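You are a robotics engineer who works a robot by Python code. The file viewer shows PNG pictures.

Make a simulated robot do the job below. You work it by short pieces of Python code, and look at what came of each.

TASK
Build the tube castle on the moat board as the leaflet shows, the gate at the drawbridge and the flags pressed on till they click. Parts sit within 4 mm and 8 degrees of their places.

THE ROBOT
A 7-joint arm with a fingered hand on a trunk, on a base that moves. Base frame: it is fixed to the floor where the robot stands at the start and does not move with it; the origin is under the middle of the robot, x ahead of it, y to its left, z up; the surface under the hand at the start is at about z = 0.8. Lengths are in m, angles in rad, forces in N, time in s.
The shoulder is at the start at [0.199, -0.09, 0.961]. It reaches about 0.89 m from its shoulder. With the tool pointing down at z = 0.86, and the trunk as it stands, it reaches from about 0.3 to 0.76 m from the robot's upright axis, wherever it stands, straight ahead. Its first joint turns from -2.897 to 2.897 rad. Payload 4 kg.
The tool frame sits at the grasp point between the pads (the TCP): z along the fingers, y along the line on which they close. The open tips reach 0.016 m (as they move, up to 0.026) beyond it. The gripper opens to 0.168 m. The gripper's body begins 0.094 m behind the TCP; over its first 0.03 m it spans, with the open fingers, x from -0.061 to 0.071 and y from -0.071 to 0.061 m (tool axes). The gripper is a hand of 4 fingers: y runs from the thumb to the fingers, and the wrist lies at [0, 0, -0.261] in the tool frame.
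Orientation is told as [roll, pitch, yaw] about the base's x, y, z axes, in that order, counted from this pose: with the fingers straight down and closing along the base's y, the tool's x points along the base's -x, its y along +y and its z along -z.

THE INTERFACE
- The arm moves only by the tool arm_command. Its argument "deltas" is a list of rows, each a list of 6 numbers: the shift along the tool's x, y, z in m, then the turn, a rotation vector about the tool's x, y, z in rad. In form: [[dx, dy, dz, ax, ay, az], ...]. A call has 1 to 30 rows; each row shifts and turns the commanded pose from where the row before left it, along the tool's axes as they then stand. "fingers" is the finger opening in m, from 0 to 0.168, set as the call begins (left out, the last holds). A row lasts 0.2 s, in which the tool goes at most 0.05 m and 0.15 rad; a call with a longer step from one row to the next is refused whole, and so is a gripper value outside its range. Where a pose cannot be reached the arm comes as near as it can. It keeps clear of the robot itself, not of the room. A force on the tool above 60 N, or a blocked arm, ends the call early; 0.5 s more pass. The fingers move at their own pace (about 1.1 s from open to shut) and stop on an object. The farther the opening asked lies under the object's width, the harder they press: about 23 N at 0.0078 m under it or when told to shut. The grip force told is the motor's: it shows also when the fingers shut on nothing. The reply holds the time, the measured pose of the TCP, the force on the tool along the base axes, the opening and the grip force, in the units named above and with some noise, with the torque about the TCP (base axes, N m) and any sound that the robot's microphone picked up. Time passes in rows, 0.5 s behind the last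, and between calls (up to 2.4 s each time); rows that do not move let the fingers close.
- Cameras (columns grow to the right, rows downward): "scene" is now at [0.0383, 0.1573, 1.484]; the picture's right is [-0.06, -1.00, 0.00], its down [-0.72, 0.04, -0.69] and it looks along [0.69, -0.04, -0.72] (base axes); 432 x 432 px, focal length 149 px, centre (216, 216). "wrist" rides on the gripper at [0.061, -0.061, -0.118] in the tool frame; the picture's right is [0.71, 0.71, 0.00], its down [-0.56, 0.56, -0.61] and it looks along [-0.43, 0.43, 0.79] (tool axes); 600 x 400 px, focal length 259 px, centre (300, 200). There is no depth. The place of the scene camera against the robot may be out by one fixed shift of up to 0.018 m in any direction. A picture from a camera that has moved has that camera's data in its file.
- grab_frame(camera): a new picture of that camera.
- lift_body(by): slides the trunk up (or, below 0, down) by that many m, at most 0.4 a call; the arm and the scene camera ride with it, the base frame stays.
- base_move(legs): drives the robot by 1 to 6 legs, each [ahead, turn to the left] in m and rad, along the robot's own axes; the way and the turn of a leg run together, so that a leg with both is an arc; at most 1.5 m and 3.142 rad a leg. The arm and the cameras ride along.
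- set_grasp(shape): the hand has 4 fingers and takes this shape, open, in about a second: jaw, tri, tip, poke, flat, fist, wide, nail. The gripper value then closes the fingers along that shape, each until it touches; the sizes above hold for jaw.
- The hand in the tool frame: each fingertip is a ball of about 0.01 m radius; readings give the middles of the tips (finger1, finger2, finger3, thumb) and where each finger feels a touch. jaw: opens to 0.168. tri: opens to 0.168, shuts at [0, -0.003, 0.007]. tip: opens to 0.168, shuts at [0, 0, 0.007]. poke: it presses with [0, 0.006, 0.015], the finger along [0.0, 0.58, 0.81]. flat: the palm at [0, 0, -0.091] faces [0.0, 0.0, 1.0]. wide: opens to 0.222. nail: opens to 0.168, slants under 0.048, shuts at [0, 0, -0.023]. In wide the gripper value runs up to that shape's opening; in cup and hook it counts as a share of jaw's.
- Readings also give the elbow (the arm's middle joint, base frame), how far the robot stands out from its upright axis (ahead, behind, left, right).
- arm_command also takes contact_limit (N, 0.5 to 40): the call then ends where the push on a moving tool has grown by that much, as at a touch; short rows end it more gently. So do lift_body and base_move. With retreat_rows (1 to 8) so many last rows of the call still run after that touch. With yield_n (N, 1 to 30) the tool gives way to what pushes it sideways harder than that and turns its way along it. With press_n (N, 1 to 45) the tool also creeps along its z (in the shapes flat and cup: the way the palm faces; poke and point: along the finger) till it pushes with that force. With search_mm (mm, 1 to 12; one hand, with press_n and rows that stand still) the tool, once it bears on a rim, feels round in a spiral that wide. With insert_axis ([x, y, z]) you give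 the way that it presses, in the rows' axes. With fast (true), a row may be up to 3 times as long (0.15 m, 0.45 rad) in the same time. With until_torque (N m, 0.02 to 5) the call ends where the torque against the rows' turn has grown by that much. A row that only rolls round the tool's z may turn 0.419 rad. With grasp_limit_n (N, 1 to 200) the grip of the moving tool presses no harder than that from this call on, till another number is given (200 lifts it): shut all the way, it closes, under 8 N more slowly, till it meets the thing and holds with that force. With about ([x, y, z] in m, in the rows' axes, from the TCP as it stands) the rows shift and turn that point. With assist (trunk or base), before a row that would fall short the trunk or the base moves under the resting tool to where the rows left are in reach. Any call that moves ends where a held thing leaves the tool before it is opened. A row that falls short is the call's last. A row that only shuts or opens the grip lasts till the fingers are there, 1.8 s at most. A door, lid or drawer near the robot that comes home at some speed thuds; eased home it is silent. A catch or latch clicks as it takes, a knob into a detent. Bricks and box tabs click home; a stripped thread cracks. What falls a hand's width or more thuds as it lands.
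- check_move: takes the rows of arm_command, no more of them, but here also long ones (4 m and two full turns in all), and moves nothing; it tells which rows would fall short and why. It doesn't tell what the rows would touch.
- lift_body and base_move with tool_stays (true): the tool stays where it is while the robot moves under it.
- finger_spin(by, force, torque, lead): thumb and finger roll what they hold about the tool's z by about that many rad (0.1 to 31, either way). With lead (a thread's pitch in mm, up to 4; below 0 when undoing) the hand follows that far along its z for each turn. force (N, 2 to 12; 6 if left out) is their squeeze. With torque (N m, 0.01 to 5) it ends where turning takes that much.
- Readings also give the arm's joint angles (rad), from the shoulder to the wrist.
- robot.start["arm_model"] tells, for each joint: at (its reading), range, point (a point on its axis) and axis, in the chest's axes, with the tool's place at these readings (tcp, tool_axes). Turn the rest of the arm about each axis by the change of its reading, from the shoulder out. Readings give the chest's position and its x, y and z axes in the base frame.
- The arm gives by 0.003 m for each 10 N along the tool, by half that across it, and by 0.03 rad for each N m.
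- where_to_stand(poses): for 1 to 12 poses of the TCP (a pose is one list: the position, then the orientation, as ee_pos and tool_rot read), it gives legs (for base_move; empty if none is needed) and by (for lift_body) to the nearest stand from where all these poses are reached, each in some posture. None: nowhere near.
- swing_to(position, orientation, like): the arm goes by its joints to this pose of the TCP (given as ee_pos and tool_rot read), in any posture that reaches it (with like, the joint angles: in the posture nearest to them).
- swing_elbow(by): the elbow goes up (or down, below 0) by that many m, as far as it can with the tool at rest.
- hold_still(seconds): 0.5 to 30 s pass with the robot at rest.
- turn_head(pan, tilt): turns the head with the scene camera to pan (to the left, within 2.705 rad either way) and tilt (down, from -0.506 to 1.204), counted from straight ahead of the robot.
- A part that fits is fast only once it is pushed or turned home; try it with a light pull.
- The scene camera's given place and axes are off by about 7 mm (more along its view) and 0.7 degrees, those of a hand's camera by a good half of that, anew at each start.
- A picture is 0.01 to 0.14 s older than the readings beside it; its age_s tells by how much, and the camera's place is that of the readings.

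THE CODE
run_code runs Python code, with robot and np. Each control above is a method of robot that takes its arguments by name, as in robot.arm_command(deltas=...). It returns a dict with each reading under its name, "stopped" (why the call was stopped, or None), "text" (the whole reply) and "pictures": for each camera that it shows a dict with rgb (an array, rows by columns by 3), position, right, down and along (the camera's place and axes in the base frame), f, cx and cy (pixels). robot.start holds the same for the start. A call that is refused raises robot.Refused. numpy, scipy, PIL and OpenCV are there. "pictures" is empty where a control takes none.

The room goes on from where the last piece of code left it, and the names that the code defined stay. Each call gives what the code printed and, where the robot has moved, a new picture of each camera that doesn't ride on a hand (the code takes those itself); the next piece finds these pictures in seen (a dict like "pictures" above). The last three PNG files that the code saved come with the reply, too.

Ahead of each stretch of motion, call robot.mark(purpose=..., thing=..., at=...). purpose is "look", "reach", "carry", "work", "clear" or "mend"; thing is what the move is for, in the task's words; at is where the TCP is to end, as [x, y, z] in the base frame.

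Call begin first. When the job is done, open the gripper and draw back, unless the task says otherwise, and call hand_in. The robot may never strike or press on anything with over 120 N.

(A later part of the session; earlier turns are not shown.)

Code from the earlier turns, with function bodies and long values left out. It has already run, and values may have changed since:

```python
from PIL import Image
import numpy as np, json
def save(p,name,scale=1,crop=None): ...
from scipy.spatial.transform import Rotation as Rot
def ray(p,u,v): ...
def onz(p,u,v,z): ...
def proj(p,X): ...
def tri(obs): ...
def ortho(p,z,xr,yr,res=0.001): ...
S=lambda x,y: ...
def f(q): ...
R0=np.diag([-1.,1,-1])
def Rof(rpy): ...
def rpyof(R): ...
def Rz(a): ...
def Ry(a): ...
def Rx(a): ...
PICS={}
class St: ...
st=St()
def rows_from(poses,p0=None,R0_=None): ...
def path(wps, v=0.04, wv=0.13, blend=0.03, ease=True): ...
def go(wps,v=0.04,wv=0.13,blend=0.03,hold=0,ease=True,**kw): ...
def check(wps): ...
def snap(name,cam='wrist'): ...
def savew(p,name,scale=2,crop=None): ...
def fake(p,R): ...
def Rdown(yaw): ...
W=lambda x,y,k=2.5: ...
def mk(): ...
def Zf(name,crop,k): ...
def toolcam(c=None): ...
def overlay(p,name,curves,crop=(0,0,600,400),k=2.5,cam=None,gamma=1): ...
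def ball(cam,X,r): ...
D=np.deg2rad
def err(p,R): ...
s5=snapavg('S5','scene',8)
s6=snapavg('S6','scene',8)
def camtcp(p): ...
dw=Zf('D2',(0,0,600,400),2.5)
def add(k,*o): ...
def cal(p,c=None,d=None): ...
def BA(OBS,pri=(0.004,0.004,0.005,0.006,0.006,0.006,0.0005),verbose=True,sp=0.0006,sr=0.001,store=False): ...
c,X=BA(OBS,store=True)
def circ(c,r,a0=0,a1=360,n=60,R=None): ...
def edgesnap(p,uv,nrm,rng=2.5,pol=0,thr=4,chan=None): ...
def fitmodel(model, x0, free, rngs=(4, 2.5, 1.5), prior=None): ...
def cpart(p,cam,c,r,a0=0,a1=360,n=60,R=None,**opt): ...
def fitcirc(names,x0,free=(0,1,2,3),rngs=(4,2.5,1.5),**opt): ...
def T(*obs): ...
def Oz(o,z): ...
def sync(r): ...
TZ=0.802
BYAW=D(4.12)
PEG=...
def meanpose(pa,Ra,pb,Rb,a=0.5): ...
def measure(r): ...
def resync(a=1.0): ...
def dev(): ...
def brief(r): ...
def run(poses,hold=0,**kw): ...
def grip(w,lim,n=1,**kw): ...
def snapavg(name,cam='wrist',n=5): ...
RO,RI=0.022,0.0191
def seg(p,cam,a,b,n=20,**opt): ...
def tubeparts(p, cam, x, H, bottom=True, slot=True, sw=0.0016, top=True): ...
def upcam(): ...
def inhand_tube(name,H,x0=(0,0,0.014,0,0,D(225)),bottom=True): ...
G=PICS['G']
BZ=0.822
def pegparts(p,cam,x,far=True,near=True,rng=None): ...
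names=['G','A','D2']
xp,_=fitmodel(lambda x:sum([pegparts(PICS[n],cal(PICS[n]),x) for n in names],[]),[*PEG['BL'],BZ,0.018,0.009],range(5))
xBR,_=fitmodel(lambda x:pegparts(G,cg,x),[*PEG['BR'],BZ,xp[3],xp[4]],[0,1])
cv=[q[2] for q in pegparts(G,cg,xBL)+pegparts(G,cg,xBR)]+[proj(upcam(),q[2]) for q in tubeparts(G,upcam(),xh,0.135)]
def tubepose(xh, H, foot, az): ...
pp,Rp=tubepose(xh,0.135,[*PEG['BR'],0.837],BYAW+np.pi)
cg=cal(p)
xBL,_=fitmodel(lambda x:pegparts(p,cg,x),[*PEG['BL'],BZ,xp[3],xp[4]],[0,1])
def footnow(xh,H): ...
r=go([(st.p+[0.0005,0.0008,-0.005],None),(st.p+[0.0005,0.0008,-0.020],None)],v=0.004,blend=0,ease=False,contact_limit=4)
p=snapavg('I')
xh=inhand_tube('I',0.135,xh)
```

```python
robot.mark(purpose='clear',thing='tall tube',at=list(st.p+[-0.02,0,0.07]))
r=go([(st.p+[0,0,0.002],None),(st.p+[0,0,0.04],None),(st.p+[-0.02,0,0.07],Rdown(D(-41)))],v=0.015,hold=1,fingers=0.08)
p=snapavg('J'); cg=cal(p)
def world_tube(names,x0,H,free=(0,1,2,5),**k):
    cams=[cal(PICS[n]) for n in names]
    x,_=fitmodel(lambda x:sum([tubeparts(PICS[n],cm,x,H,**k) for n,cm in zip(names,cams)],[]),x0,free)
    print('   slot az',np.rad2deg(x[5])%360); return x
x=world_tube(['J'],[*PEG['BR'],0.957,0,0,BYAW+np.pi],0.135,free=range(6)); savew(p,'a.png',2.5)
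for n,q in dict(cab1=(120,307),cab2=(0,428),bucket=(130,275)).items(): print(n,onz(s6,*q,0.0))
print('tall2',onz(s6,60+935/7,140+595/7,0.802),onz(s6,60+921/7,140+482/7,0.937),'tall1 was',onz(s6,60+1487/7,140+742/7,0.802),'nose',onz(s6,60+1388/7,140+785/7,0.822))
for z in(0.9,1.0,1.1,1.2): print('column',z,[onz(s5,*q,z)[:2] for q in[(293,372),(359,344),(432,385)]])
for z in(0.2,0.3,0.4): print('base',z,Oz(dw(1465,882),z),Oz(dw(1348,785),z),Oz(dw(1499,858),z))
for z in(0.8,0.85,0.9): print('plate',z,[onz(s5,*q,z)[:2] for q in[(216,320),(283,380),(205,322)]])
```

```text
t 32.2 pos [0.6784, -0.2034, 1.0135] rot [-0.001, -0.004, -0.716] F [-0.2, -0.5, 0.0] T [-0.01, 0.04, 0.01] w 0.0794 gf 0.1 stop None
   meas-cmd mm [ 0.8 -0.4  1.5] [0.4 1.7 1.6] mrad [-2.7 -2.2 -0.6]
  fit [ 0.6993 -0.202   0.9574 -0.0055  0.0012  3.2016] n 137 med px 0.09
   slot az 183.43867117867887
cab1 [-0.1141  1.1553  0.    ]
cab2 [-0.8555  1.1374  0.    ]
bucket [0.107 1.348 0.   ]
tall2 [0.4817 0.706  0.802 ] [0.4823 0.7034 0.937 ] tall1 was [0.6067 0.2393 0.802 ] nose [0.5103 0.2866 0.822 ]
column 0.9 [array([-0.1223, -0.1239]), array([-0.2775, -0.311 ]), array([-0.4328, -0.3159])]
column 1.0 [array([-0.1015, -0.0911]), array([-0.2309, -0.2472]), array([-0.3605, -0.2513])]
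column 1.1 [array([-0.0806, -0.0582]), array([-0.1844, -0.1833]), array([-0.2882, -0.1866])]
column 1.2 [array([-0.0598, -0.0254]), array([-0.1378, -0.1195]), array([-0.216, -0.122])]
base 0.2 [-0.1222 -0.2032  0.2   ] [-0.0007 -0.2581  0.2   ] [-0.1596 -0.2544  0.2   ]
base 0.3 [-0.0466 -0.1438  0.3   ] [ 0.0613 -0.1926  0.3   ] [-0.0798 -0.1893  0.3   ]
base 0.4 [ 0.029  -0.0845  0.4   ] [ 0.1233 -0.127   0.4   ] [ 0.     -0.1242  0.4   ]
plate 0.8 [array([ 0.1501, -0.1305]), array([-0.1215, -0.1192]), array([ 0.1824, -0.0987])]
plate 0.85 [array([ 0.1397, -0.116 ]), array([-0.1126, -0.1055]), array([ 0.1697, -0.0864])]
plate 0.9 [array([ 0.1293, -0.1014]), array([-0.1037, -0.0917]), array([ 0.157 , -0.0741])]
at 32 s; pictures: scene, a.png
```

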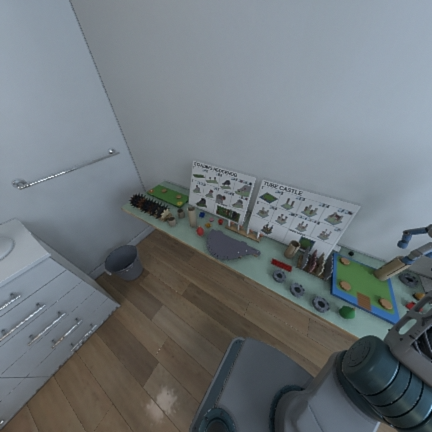

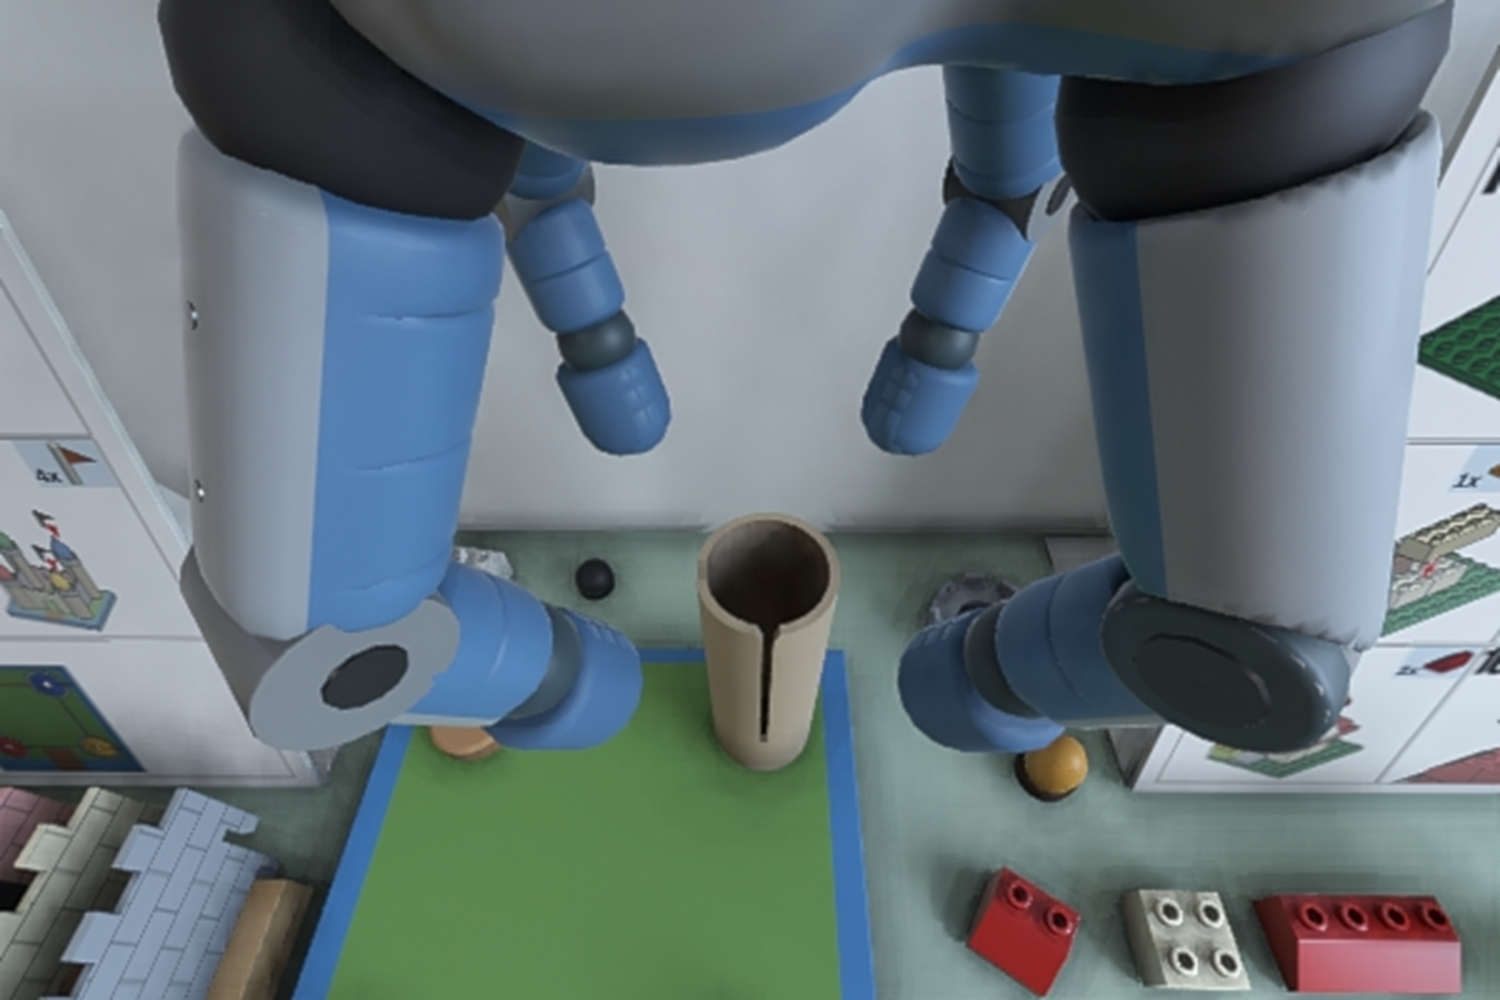

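```python
robot.mark(purpose='reach',thing='second tall tube',at=[0.468,0.715,0.922])
r=go([([0.44,-0.23,1.02],Rdown(D(-90)))])
r=robot.lift_body(by=0.055); brief(r)
r=robot.base_move(legs=[[0.235,1.64]]); brief(r); print(r['robot x, y, heading'],r['chest position'],r['stands out'])
r=robot.turn_head(pan=-1.3,tilt=0.85); measure(r); resync(); dev()
p=snapavg('K'); savew(p,'a.png',2.5)
s7=snapavg('S7','scene',8); save(s7,'b.png',3)
```

```text
t 34.2 pos [0.4383, -0.2314, 1.0223] rot [0.005, -0.004, -1.571] F [0.3, 0.1, -0.8] T [0.02, 0.02, 0.0] w 0.0795 gf 0.0 stop None
   meas-cmd mm [-1.7 -1.4  2.3] [-1.6 -1.1  0.3] mrad [-3.6 -6.1  1.2]
t 35.5 pos [0.4402, -0.2316, 1.0754] rot [0.001, -0.003, -1.567] F [1.0, -0.7, 1.4] T [0.01, 0.0, -0.02] w 0.0795 gf 0.0 stop None
t 39.8 pos [0.3394, 0.6079, 1.0772] rot [0.001, -0.005, 0.08] F [-0.6, 0.9, -0.4] T [-0.04, -0.01, 0.05] w 0.0795 gf 0.0 stop None
    ['cut short: leg 1']
[0.1422, 0.1512, 1.65] [0.1416, 0.1526, 1.0985] [0.528, 0.261, 0.269, 0.321]
   meas-cmd mm [-1.3 -0.   0.3] [ 1.3  0.  -0.3] mrad [ 0.  0. -0.]
at 42 s; pictures: scene, a.png, b.png
```

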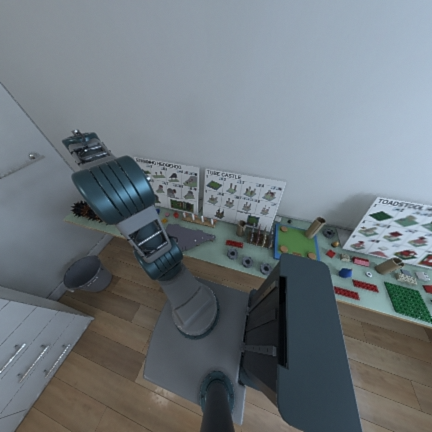

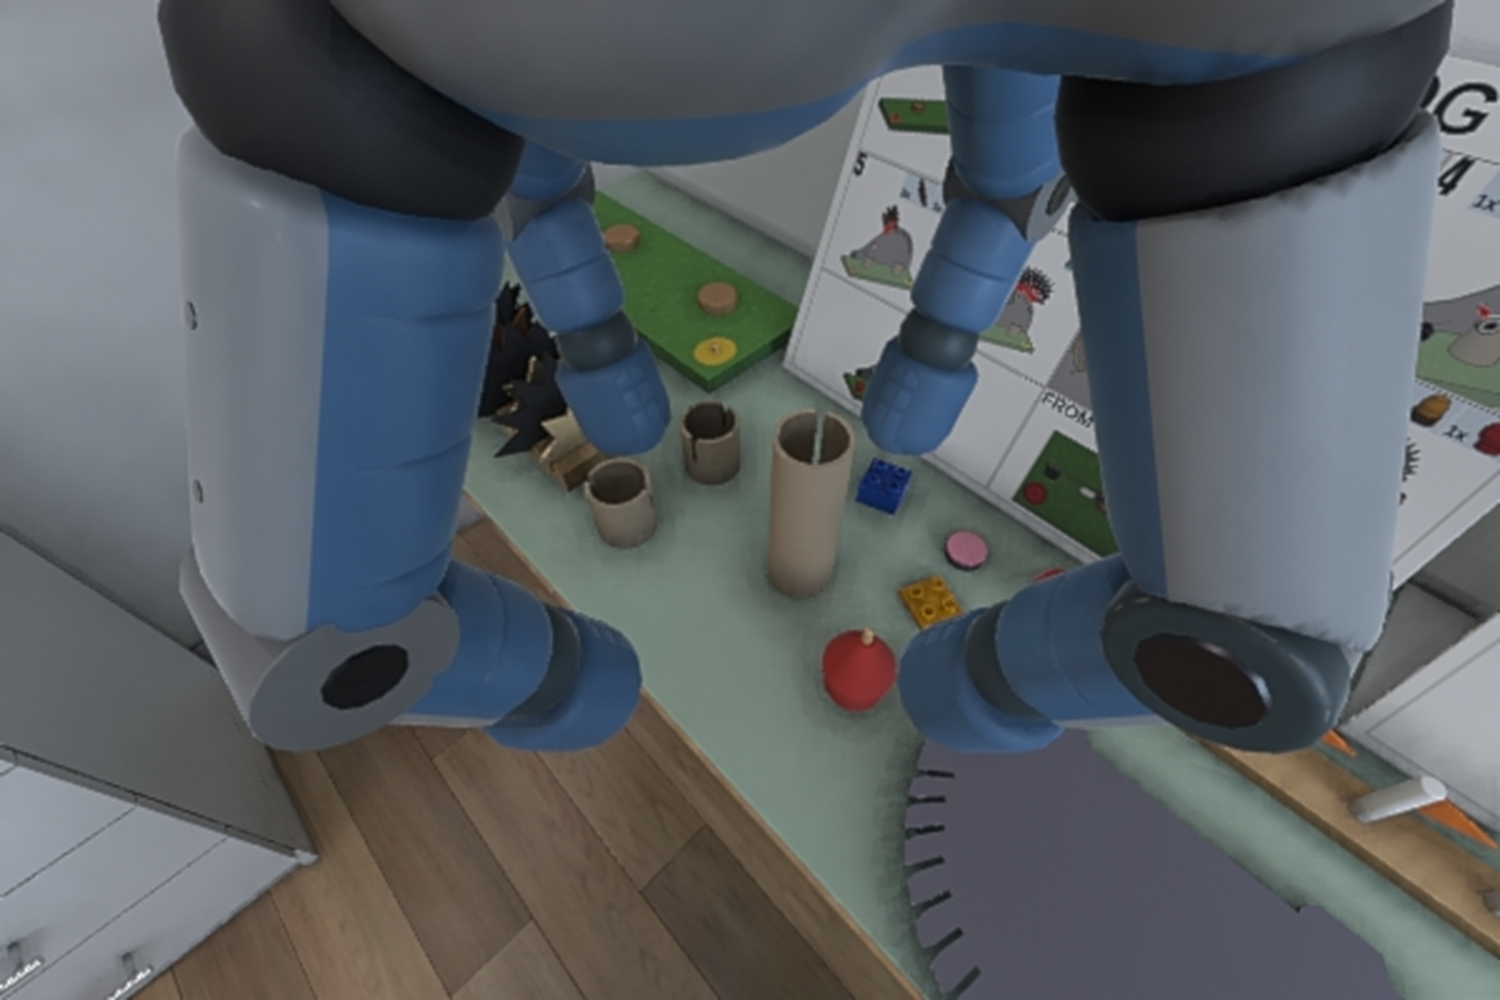

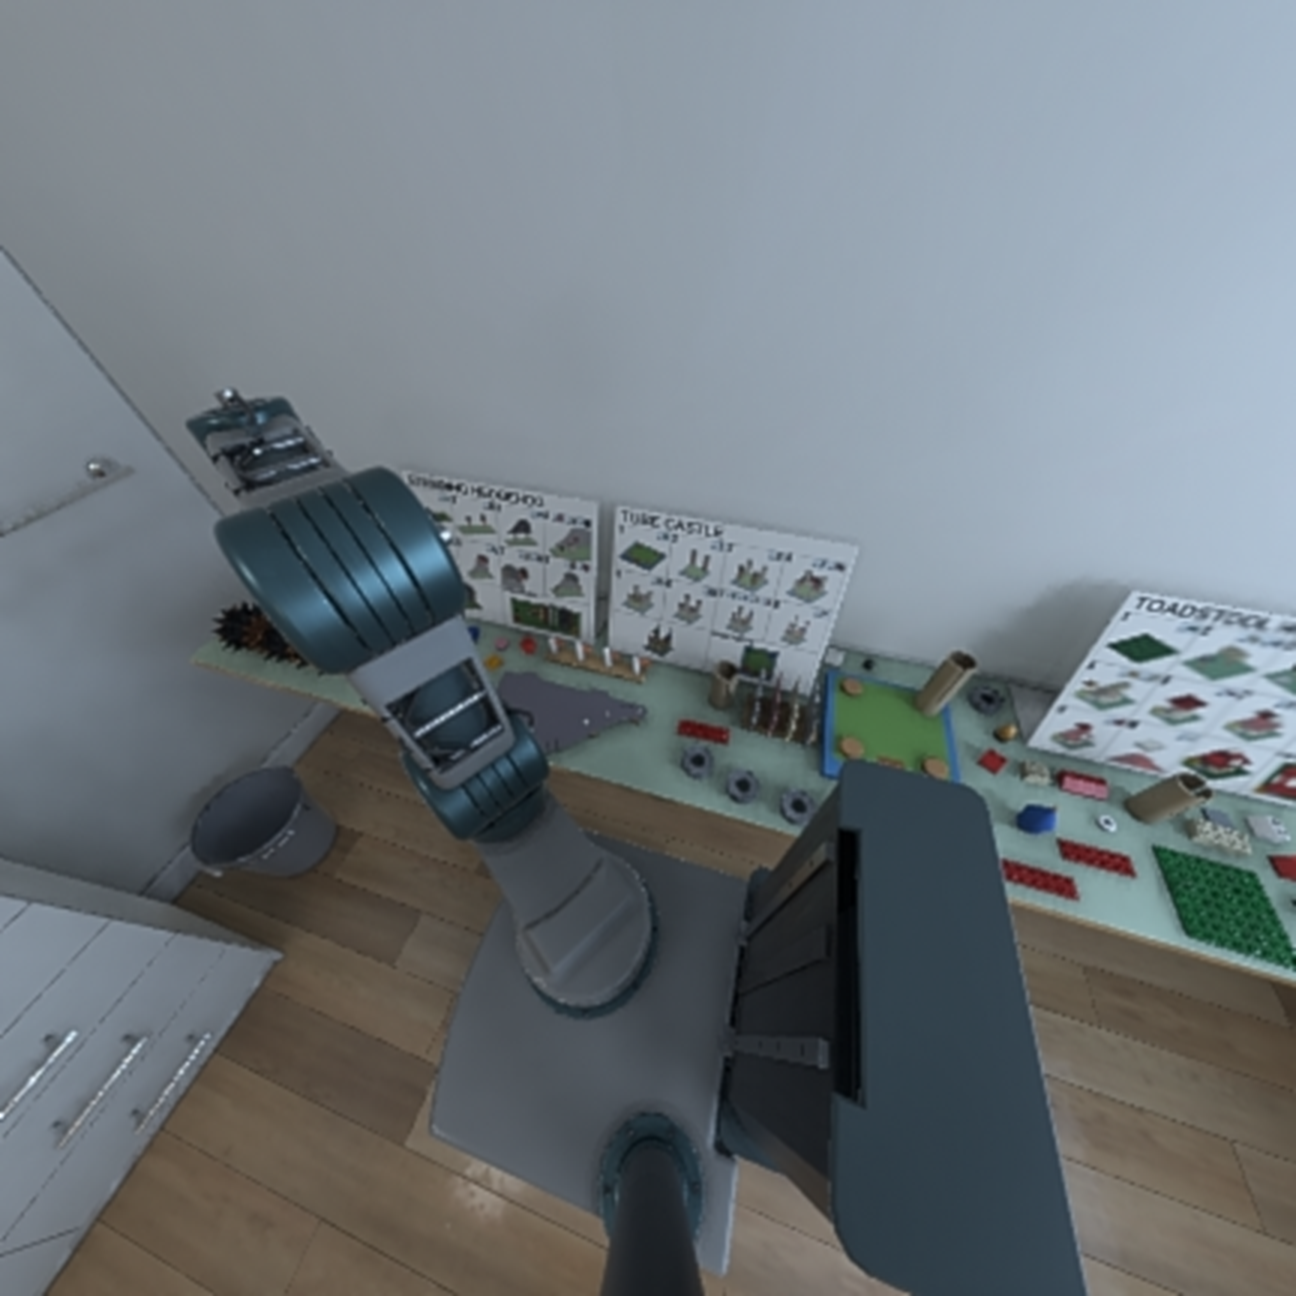

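```python
K=PICS['K']; kw_=Zf('K',(0,0,600,400),2.5)
t0=Oz(kw_(812,437),0.937); print(t0,Oz(kw_(802,567),0.802))
tall2=fitcirc(['K'],[*t0,RI],free=(0,1),pol=1)
overlay(K,'a.png',[circ(tall2[:3],RO,n=12,a0=0),circ([*tall2[:2],TZ],RO),[tall2[:3]+[0.03,0,0]],[tall2[:3]+[0,0.03,0]]],crop=(230,100,330,250),k=9,gamma=0.8)
print('red pin',T(kw_(868,633),('S6',60+977/7,140+600/7)) if False else Oz(kw_(868,633),0.875),Oz(kw_(858,675),0.825))
save(s7,'b.png',9,(270,205,432,330))
```

```text
[0.4648 0.7097 0.937 ] [0.469  0.7096 0.802 ]
  fit [0.4653 0.7087 0.937  0.0191] n 59 med px 0.07
red pin [0.4325 0.6255 0.875 ] [0.4318 0.6232 0.825 ]
at 42 s; pictures: a.png, b.png
```

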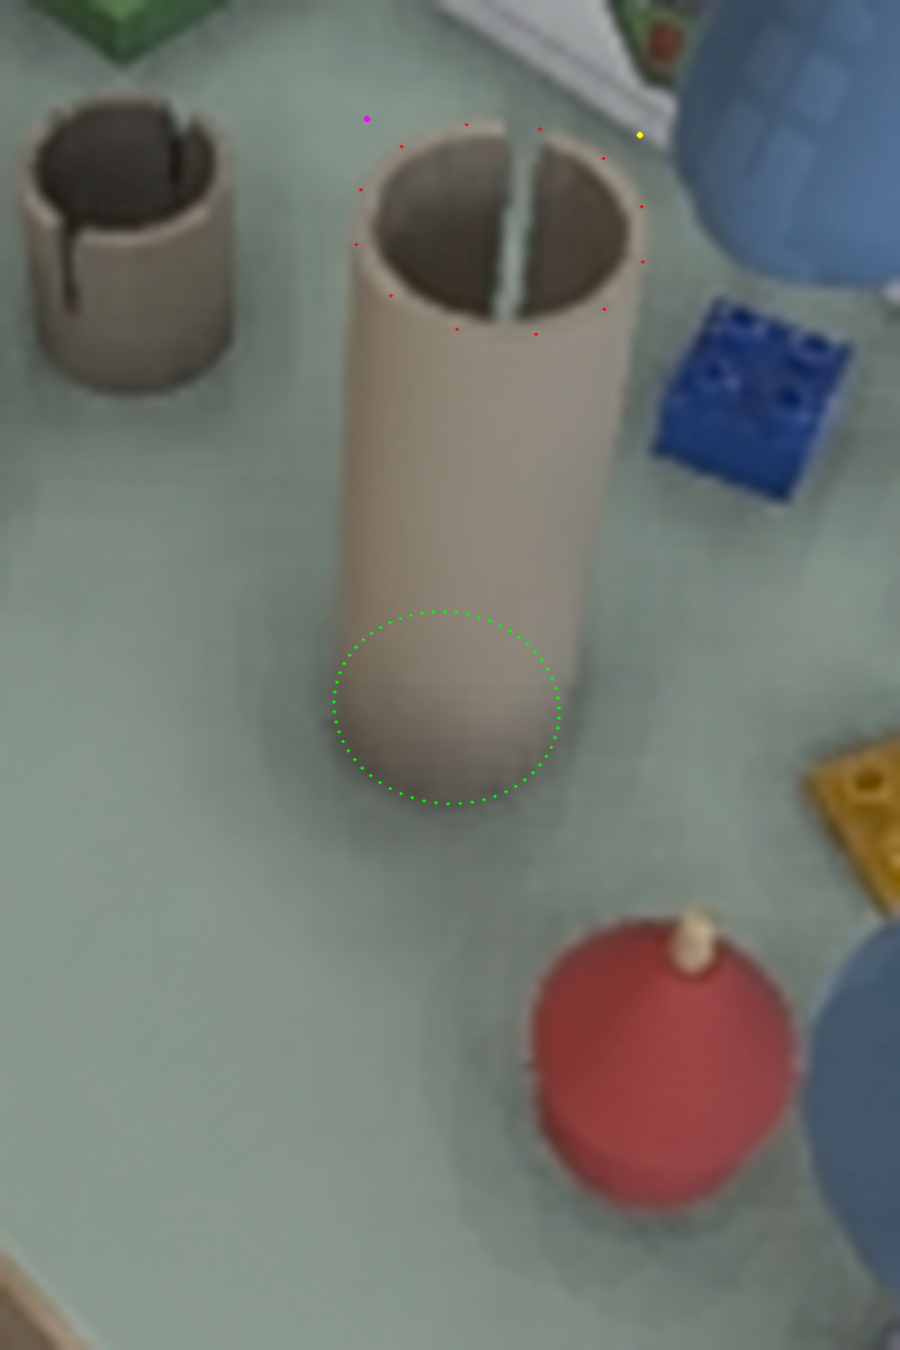

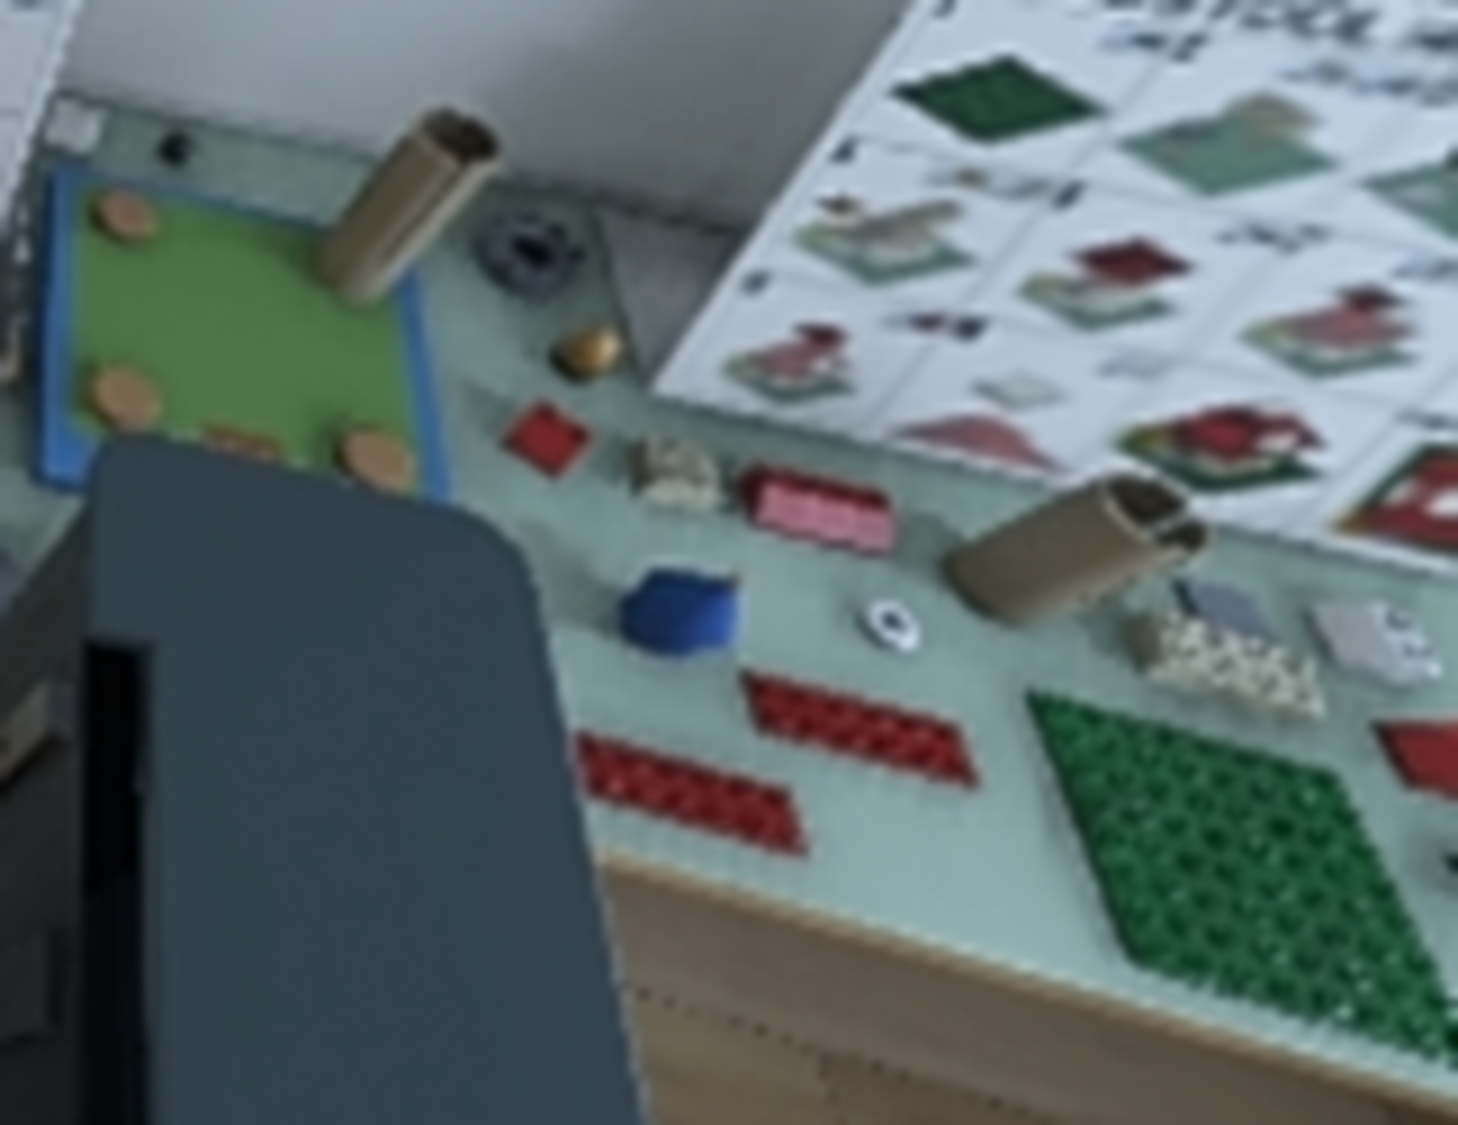

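```python
K=snapavg('K',n=16)
def enh(p,name,crop,k,lo=None,hi=None):
    im=np.array(Image.fromarray(p['rgb']).crop(crop).resize((int((crop[2]-crop[0])*k),int((crop[3]-crop[1])*k)),Image.BICUBIC)).astype(float)
    lo=np.percentile(im,1) if lo is None else lo; hi=np.percentile(im,99.5) if hi is None else hi
    Image.fromarray(np.clip((im-lo)/(hi-lo)*255,0,255).astype(np.uint8)).rotate(180).save(name)
enh(K,'a.png',(252,195,300,242),20,60,165)
tc=toolcam()
def onplane(cam,u,v,n,d):
    o,dr=ray(cam,u,v); n=np.array(n,float); return o+dr*(d-o@n)/(dr@n)
for nm,q1,q2 in[('open',(320,691),(1253,696)),('0.11',(310,695),(1272,700)),('0.08',(365,676),(1203,680)),('0.066',(398,664),(1168,665)),('0.042',(470,631),(1095,637))]:
    print(nm,onplane(tc,*W(*q1),[0,1,0],-0.012),onplane(tc,*W(*q2),[1,0,0],0.012))
```

```text
open [ 0.0756 -0.012  -0.0547] [ 0.012  -0.0751 -0.0536]
0.11 [ 0.0763 -0.012  -0.055 ] [ 0.012  -0.0762 -0.0547]
0.08 [ 0.0722 -0.012  -0.0525] [ 0.012  -0.0715 -0.0514]
0.066 [ 0.0694 -0.012  -0.051 ] [ 0.012  -0.0685 -0.0502]
0.042 [ 0.0621 -0.012  -0.0482] [ 0.012  -0.0618 -0.047 ]
at 42 s; pictures: a.png
```

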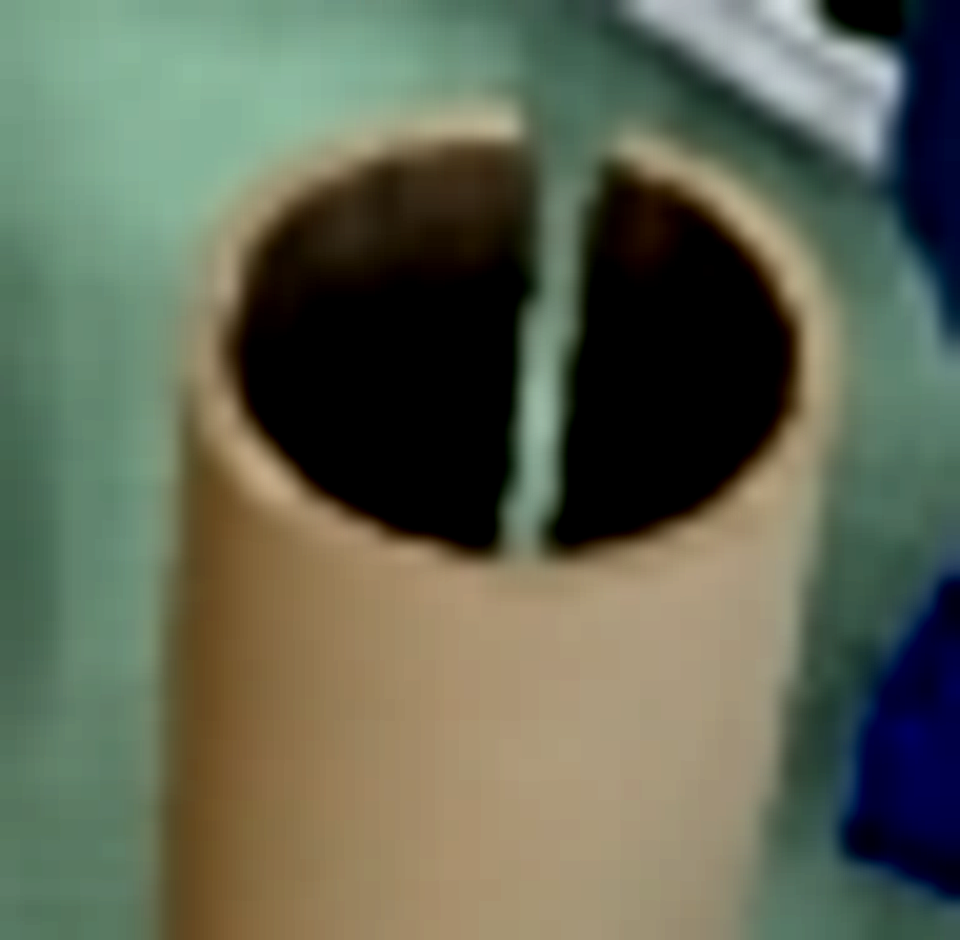

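```python
robot.mark(purpose='reach',thing='second tall tube',at=[0.465,0.709,0.922])
r=go([([0.45,0.695,0.99],Rdown(D(-12)))],hold=1)
p=snapavg('L'); savew(p,'a.png',2.5); print(r['joint angles'])
```

```text
t 43.8 pos [0.4496, 0.694, 0.9879] rot [-0.004, 0.002, -0.21] F [-0.6, -0.4, 0.3] T [0.0, 0.02, 0.0] w 0.0795 gf 0.1 stop None
   meas-cmd mm [-0.4 -1.  -2.1] [ 0.1 -1.5 -2. ] mrad [-3.7  1.9 -1.8]
[0.604, 0.065, 0.38, 1.592, -0.002, 1.173, -0.382]
at 44 s; pictures: scene, a.png
```

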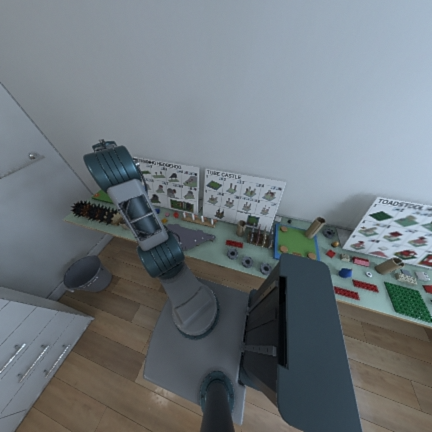

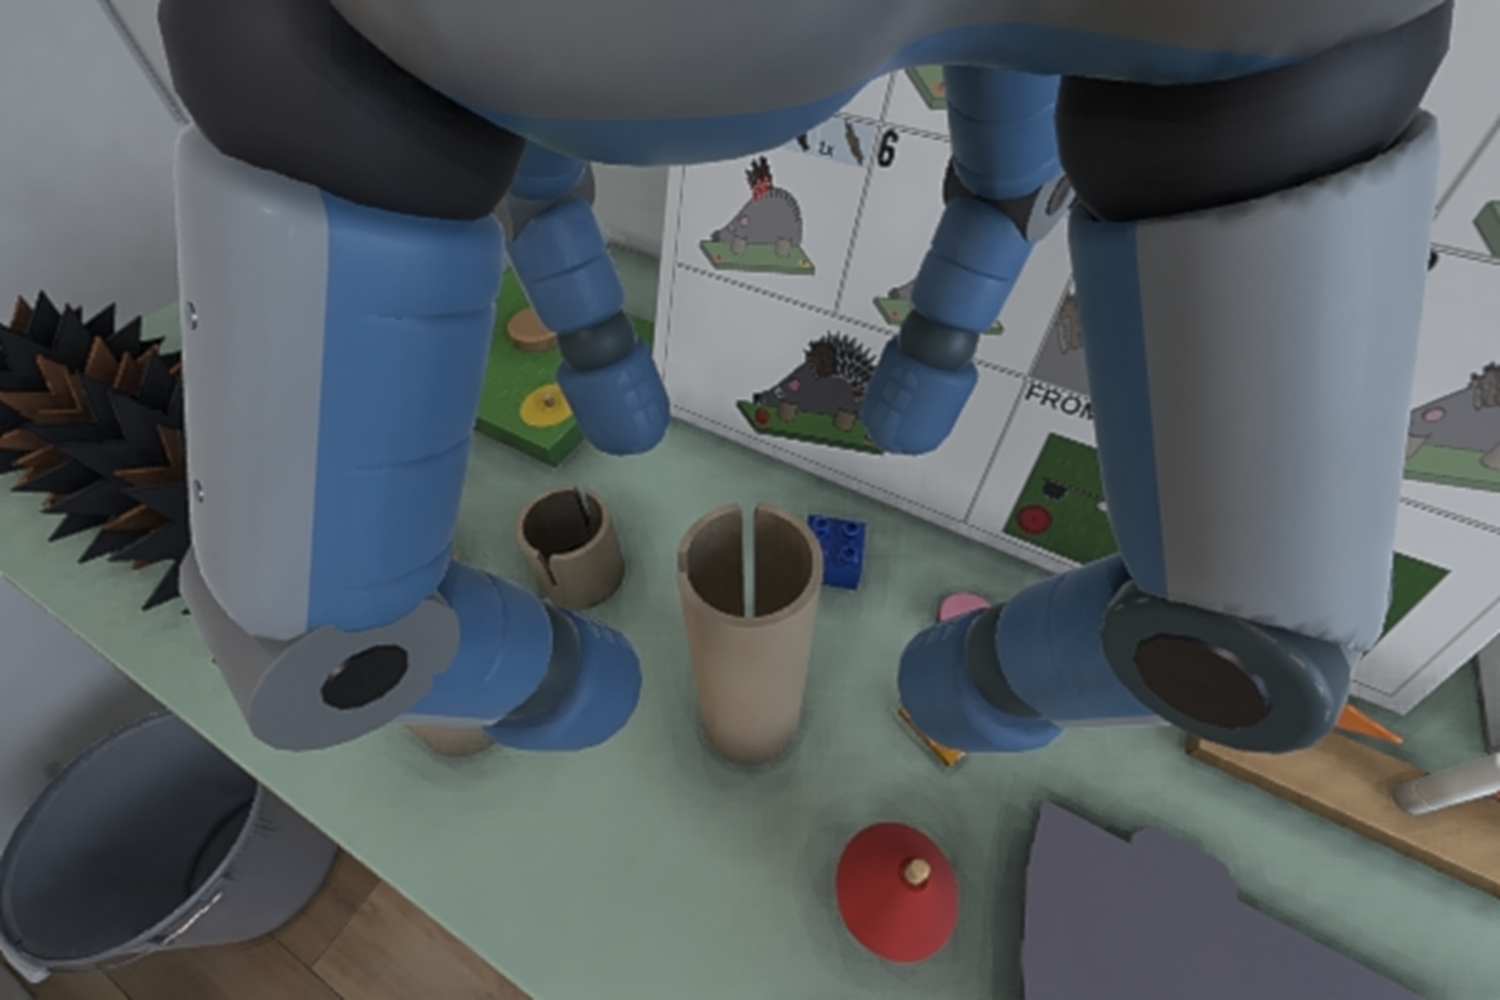

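```python
L=PICS['L']; lw=Zf('L',(0,0,600,400),2.5)
tall2=fitcirc(['L'],tall2,free=(0,1),pol=1); t2b=fitcirc(['K','L'],tall2,free=(0,1,2),pol=1)
def az(v): return np.rad2deg(np.arctan2(v[1],v[0]))%360
print(az(Oz(lw(748,506),0.937)-tall2[:3]),az(Oz(lw(683,562),0.937)-tall2[:3]))
print('red pin top',T(lw(918,872),kw_(868,633)))
pg=np.array([tall2[0],tall2[1],0.922]);Rg=Rdown(D(-107))
ps=path([(pg+[0,0,0.045],Rg),(pg,Rg)],v=1,wv=0.5,ease=False,blend=0)
wp=[(pg+[0,0,0.045],Rg),(pg,Rg),(pg+[0,0,0.14],Rg),([0.52,0.35,1.06],Rdown(D(-40))),([0.6,0.0,1.06],Rdown(D(20))),([*PEG['BL'],0.99],Rdown(D(39))),([*PEG['BL'],0.94],Rdown(D(39)))]
check(wp)
```

```text
fit [0.4648 0.7089 0.937  0.0191] n 58 med px 0.09
  fit [0.4647 0.7087 0.9373 0.0191] n 116 med px 0.15
34.54498906176334 125.04421237794483
red pin top [0.4311 0.6251 0.8773]
every row is in reach
fingertips at the last pose, as now bent (base frame): [[0.652, -0.099, 0.932], [0.659, -0.03, 0.932], [0.729, -0.037, 0.932], [0.721, -0.106, 0.932]]
at 44 s; pictures: scene
```

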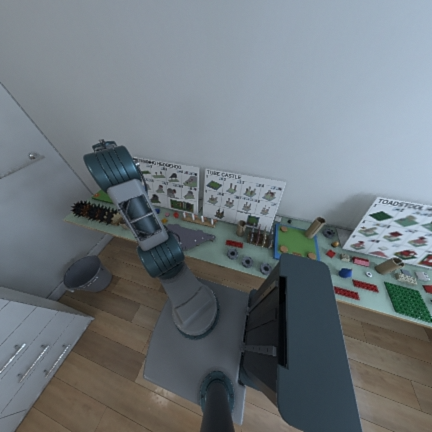

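```python
pg=np.array([0.4648,0.7088,0.922]);Rg=Rdown(D(-110))
r=go([(pg+[0,0,0.045],Rdown(D(-100))),(pg,Rg)],v=0.025,wv=0.14,blend=0.015,hold=2,fingers=0.068)
p=snapavg('M'); xh=inhand_tube('M',0.135,(0,0,0.014,0,0,D(235))); savew(p,'a.png',2.5)
```

```text
t 47.4 pos [0.4661, 0.7081, 0.9194] rot [0.002, 0.001, -1.92] F [0.1, 0.4, 0.2] T [-0.03, -0.01, 0.0] w 0.0678 gf 0.1 stop None
    ['mean force: [0.13, -0.16, -0.19]']
   meas-cmd mm [ 1.3 -0.7 -2.6] [ 0.3  0.5 -2.8] mrad [ 0.4 -2.1  0.1]
  fit [-0.0003 -0.0007  0.0176 -0.0035 -0.0058  4.0917] n 136 med px 0.14
   top mm [-0.3 -0.7 17.6] tilt mrad [-3.5 -5.8] slot 234.44
at 47 s; pictures: scene, a.png
```

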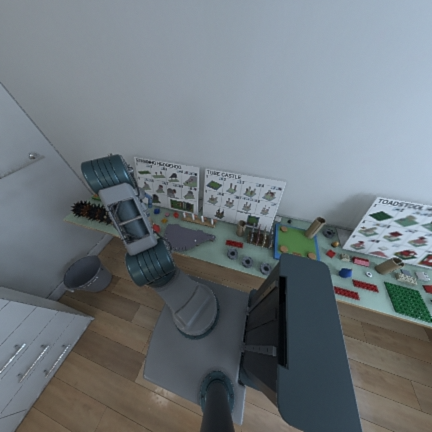

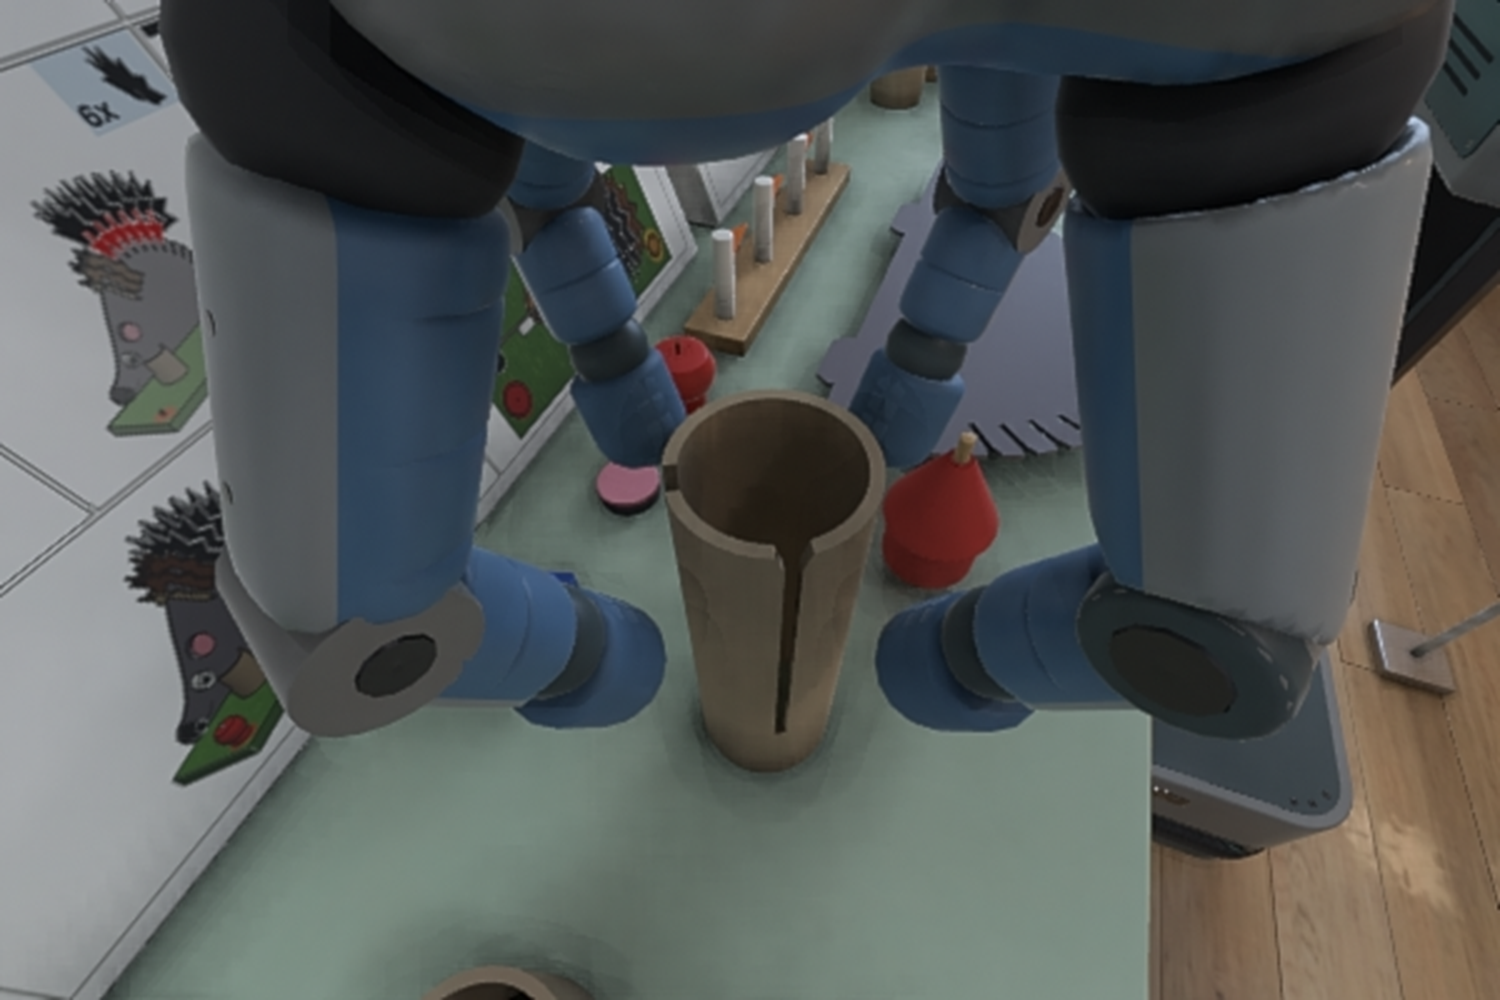

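```python
r=grip(0.0,7.5)
robot.mark(purpose='carry',thing='second tall tube',at=[*PEG['BL'],0.94])
Rp=Rdown(BYAW+1.5*np.pi-xh[5]); pp=np.array([0.66,-0.075,0.99])
r=go([(st.p+[0,0,0.135],None),([0.53,0.35,1.06],Rdown(D(-40))),([0.615,-0.05,1.06],Rp),(pp,Rp)],blend=0.05,hold=3)
print(r['joint angles'])
p=snapavg('N'); xh=inhand_tube('N',0.135,xh); savew(p,'a.png',2.5)
```

```text
t 49.3 pos [0.4661, 0.7081, 0.9192] rot [0.002, 0.001, -1.92] F [0.3, -0.8, 1.0] T [0.01, -0.01, -0.03] w 0.0414 gf 7.5 stop None
    ['mean force: [-0.1, -0.07, 0.09]', 'touch: [[0.0219, -0.0001, 0.0061], [0.0009, 0.0217, 0.0063], [-0.0215, -0.0011, 0.006], [0.0002, -0.0218, 0.0064]]']
   meas-cmd mm [ 1.3 -0.7 -2.8] [ 0.2  0.6 -2.9] mrad [ 0.2 -2.   0.3]
    tips [[0.0288, 0.0005, 0.0059], [0.0, 0.0291, 0.0065], [-0.0294, -0.0002, 0.0062], [0.0003, -0.029, 0.0053]]
t 55.5 pos [0.6616, -0.0755, 0.9868] rot [0.001, 0.003, 0.693] F [-0.1, -0.1, -0.5] T [0.01, 0.01, 0.0] w 0.0422 gf 7.4 stop None
    ['mean force: [0.12, -0.16, -0.46]', 'touch: [[0.0222, 0.0, 0.0055], [0.0003, 0.0218, 0.0066], [-0.0216, -0.0014, 0.0066], [-0.0004, -0.0216, 0.0057]]']
   meas-cmd mm [ 1.6 -0.5 -3.2] [ 1.3 -0.2 -3.7] mrad [-1.5  2.7 -0.9]
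[2.033, 0.155, 0.478, 1.452, 0.009, 1.213, -2.813]
  fit [-0.      0.0009  0.0181 -0.0072 -0.002   4.0911] n 128 med px 0.14
   top mm [-0.   0.9 18.1] tilt mrad [-7.2 -2. ] slot 234.41
at 56 s; pictures: scene, a.png
```

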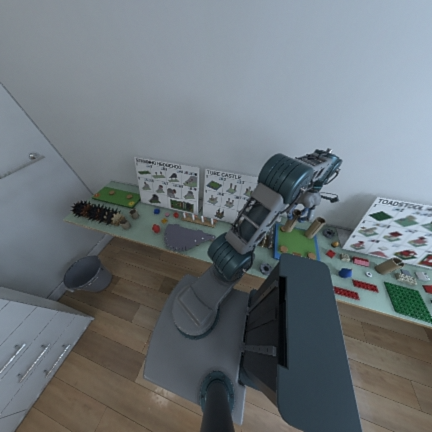

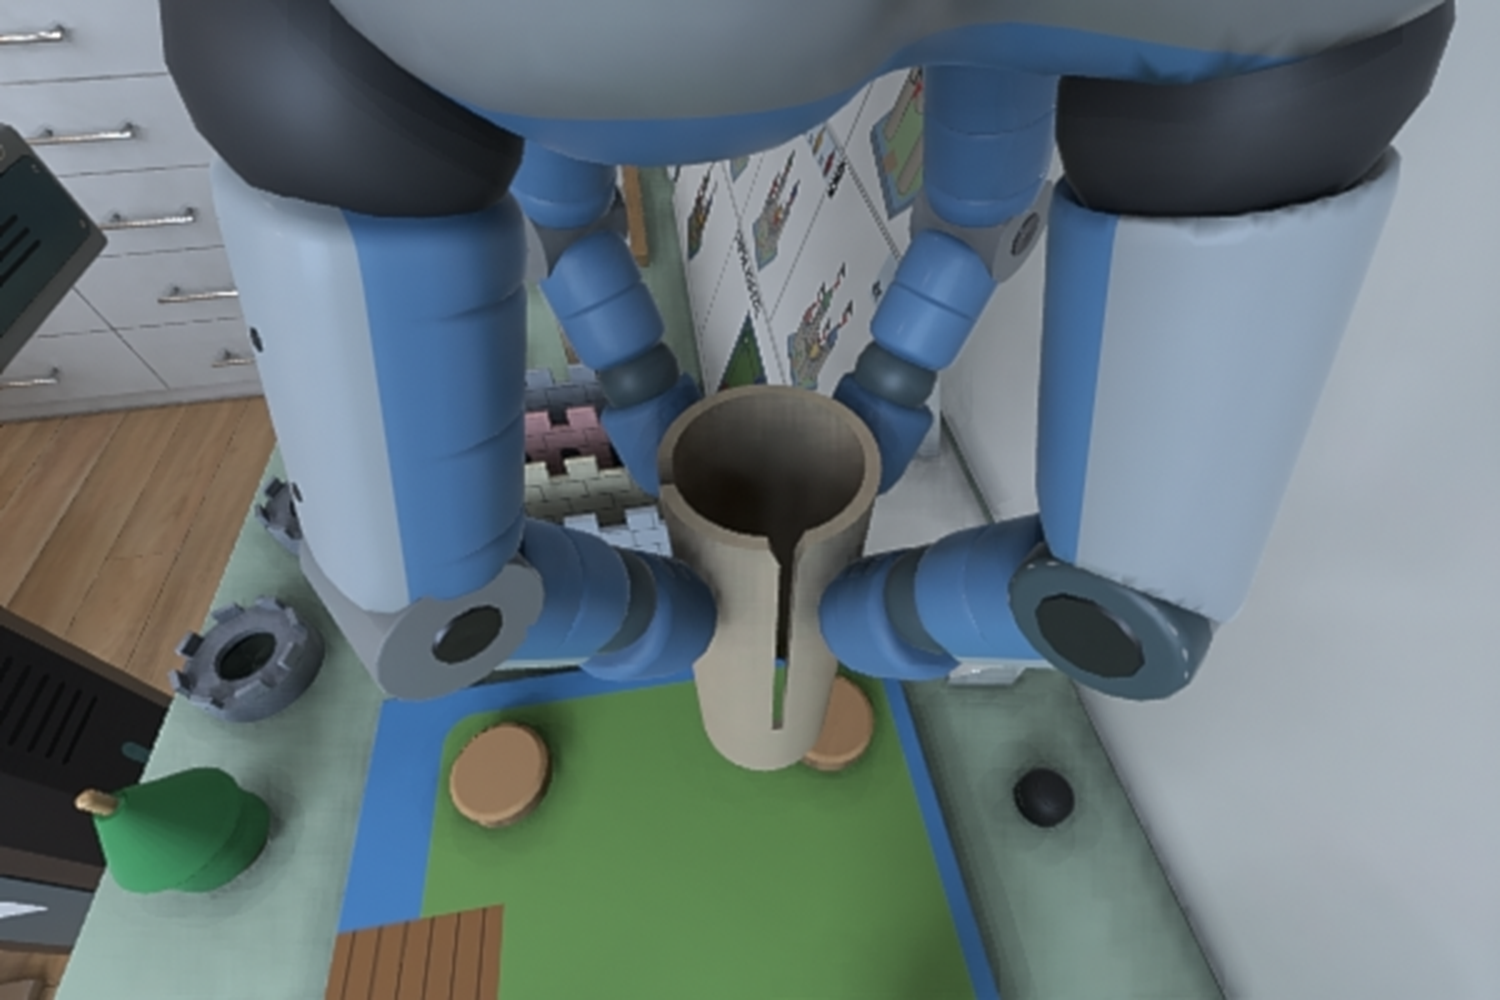

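```python
N=PICS['N']; cg=cal(N); nw=Zf('N',(0,0,600,400),2.5)
def fitpeg(name,xy,**k):
    p=PICS[name]; cg=cal(p)
    x,_=fitmodel(lambda x:pegparts(p,cg,x,**k),[*xy,BZ,xp[3],xp[4]],[0,1]); print('   peg seen - known mm',np.round((x[:2]-xy)*1000,1)); return x[:2]
bl=fitpeg('N',PEG['BL']); fl=fitpeg('N',PEG['FL']); print(np.linalg.norm(bl-fl),az(bl-fl))
print(Oz(nw(503,904),BZ)-X['brBL'],Oz(nw(384,701),BZ)-X['cFL'])
overlay(N,'a.png',[q[2] for xy in(bl,fl) for q in pegparts(N,cg,[*xy,BZ,xp[3],xp[4]])]+[proj(upcam(),q[2]) for q in tubeparts(N,upcam(),xh,0.135)],crop=(230,20,480,250),k=6)
```

```text
fit [ 0.69   -0.068   0.822   0.0189  0.0099] n 36 med px 0.17
   peg seen - known mm [0.5 0.3]
  fit [ 0.5556 -0.0774  0.822   0.0189  0.0099] n 60 med px 0.16
   peg seen - known mm [ 1.  -0.2]
0.13465479898349741 4.004960767890946
[0.0003 0.0005 0.0002] [ 0.002  -0.0014  0.0003]
at 56 s; pictures: a.png
```

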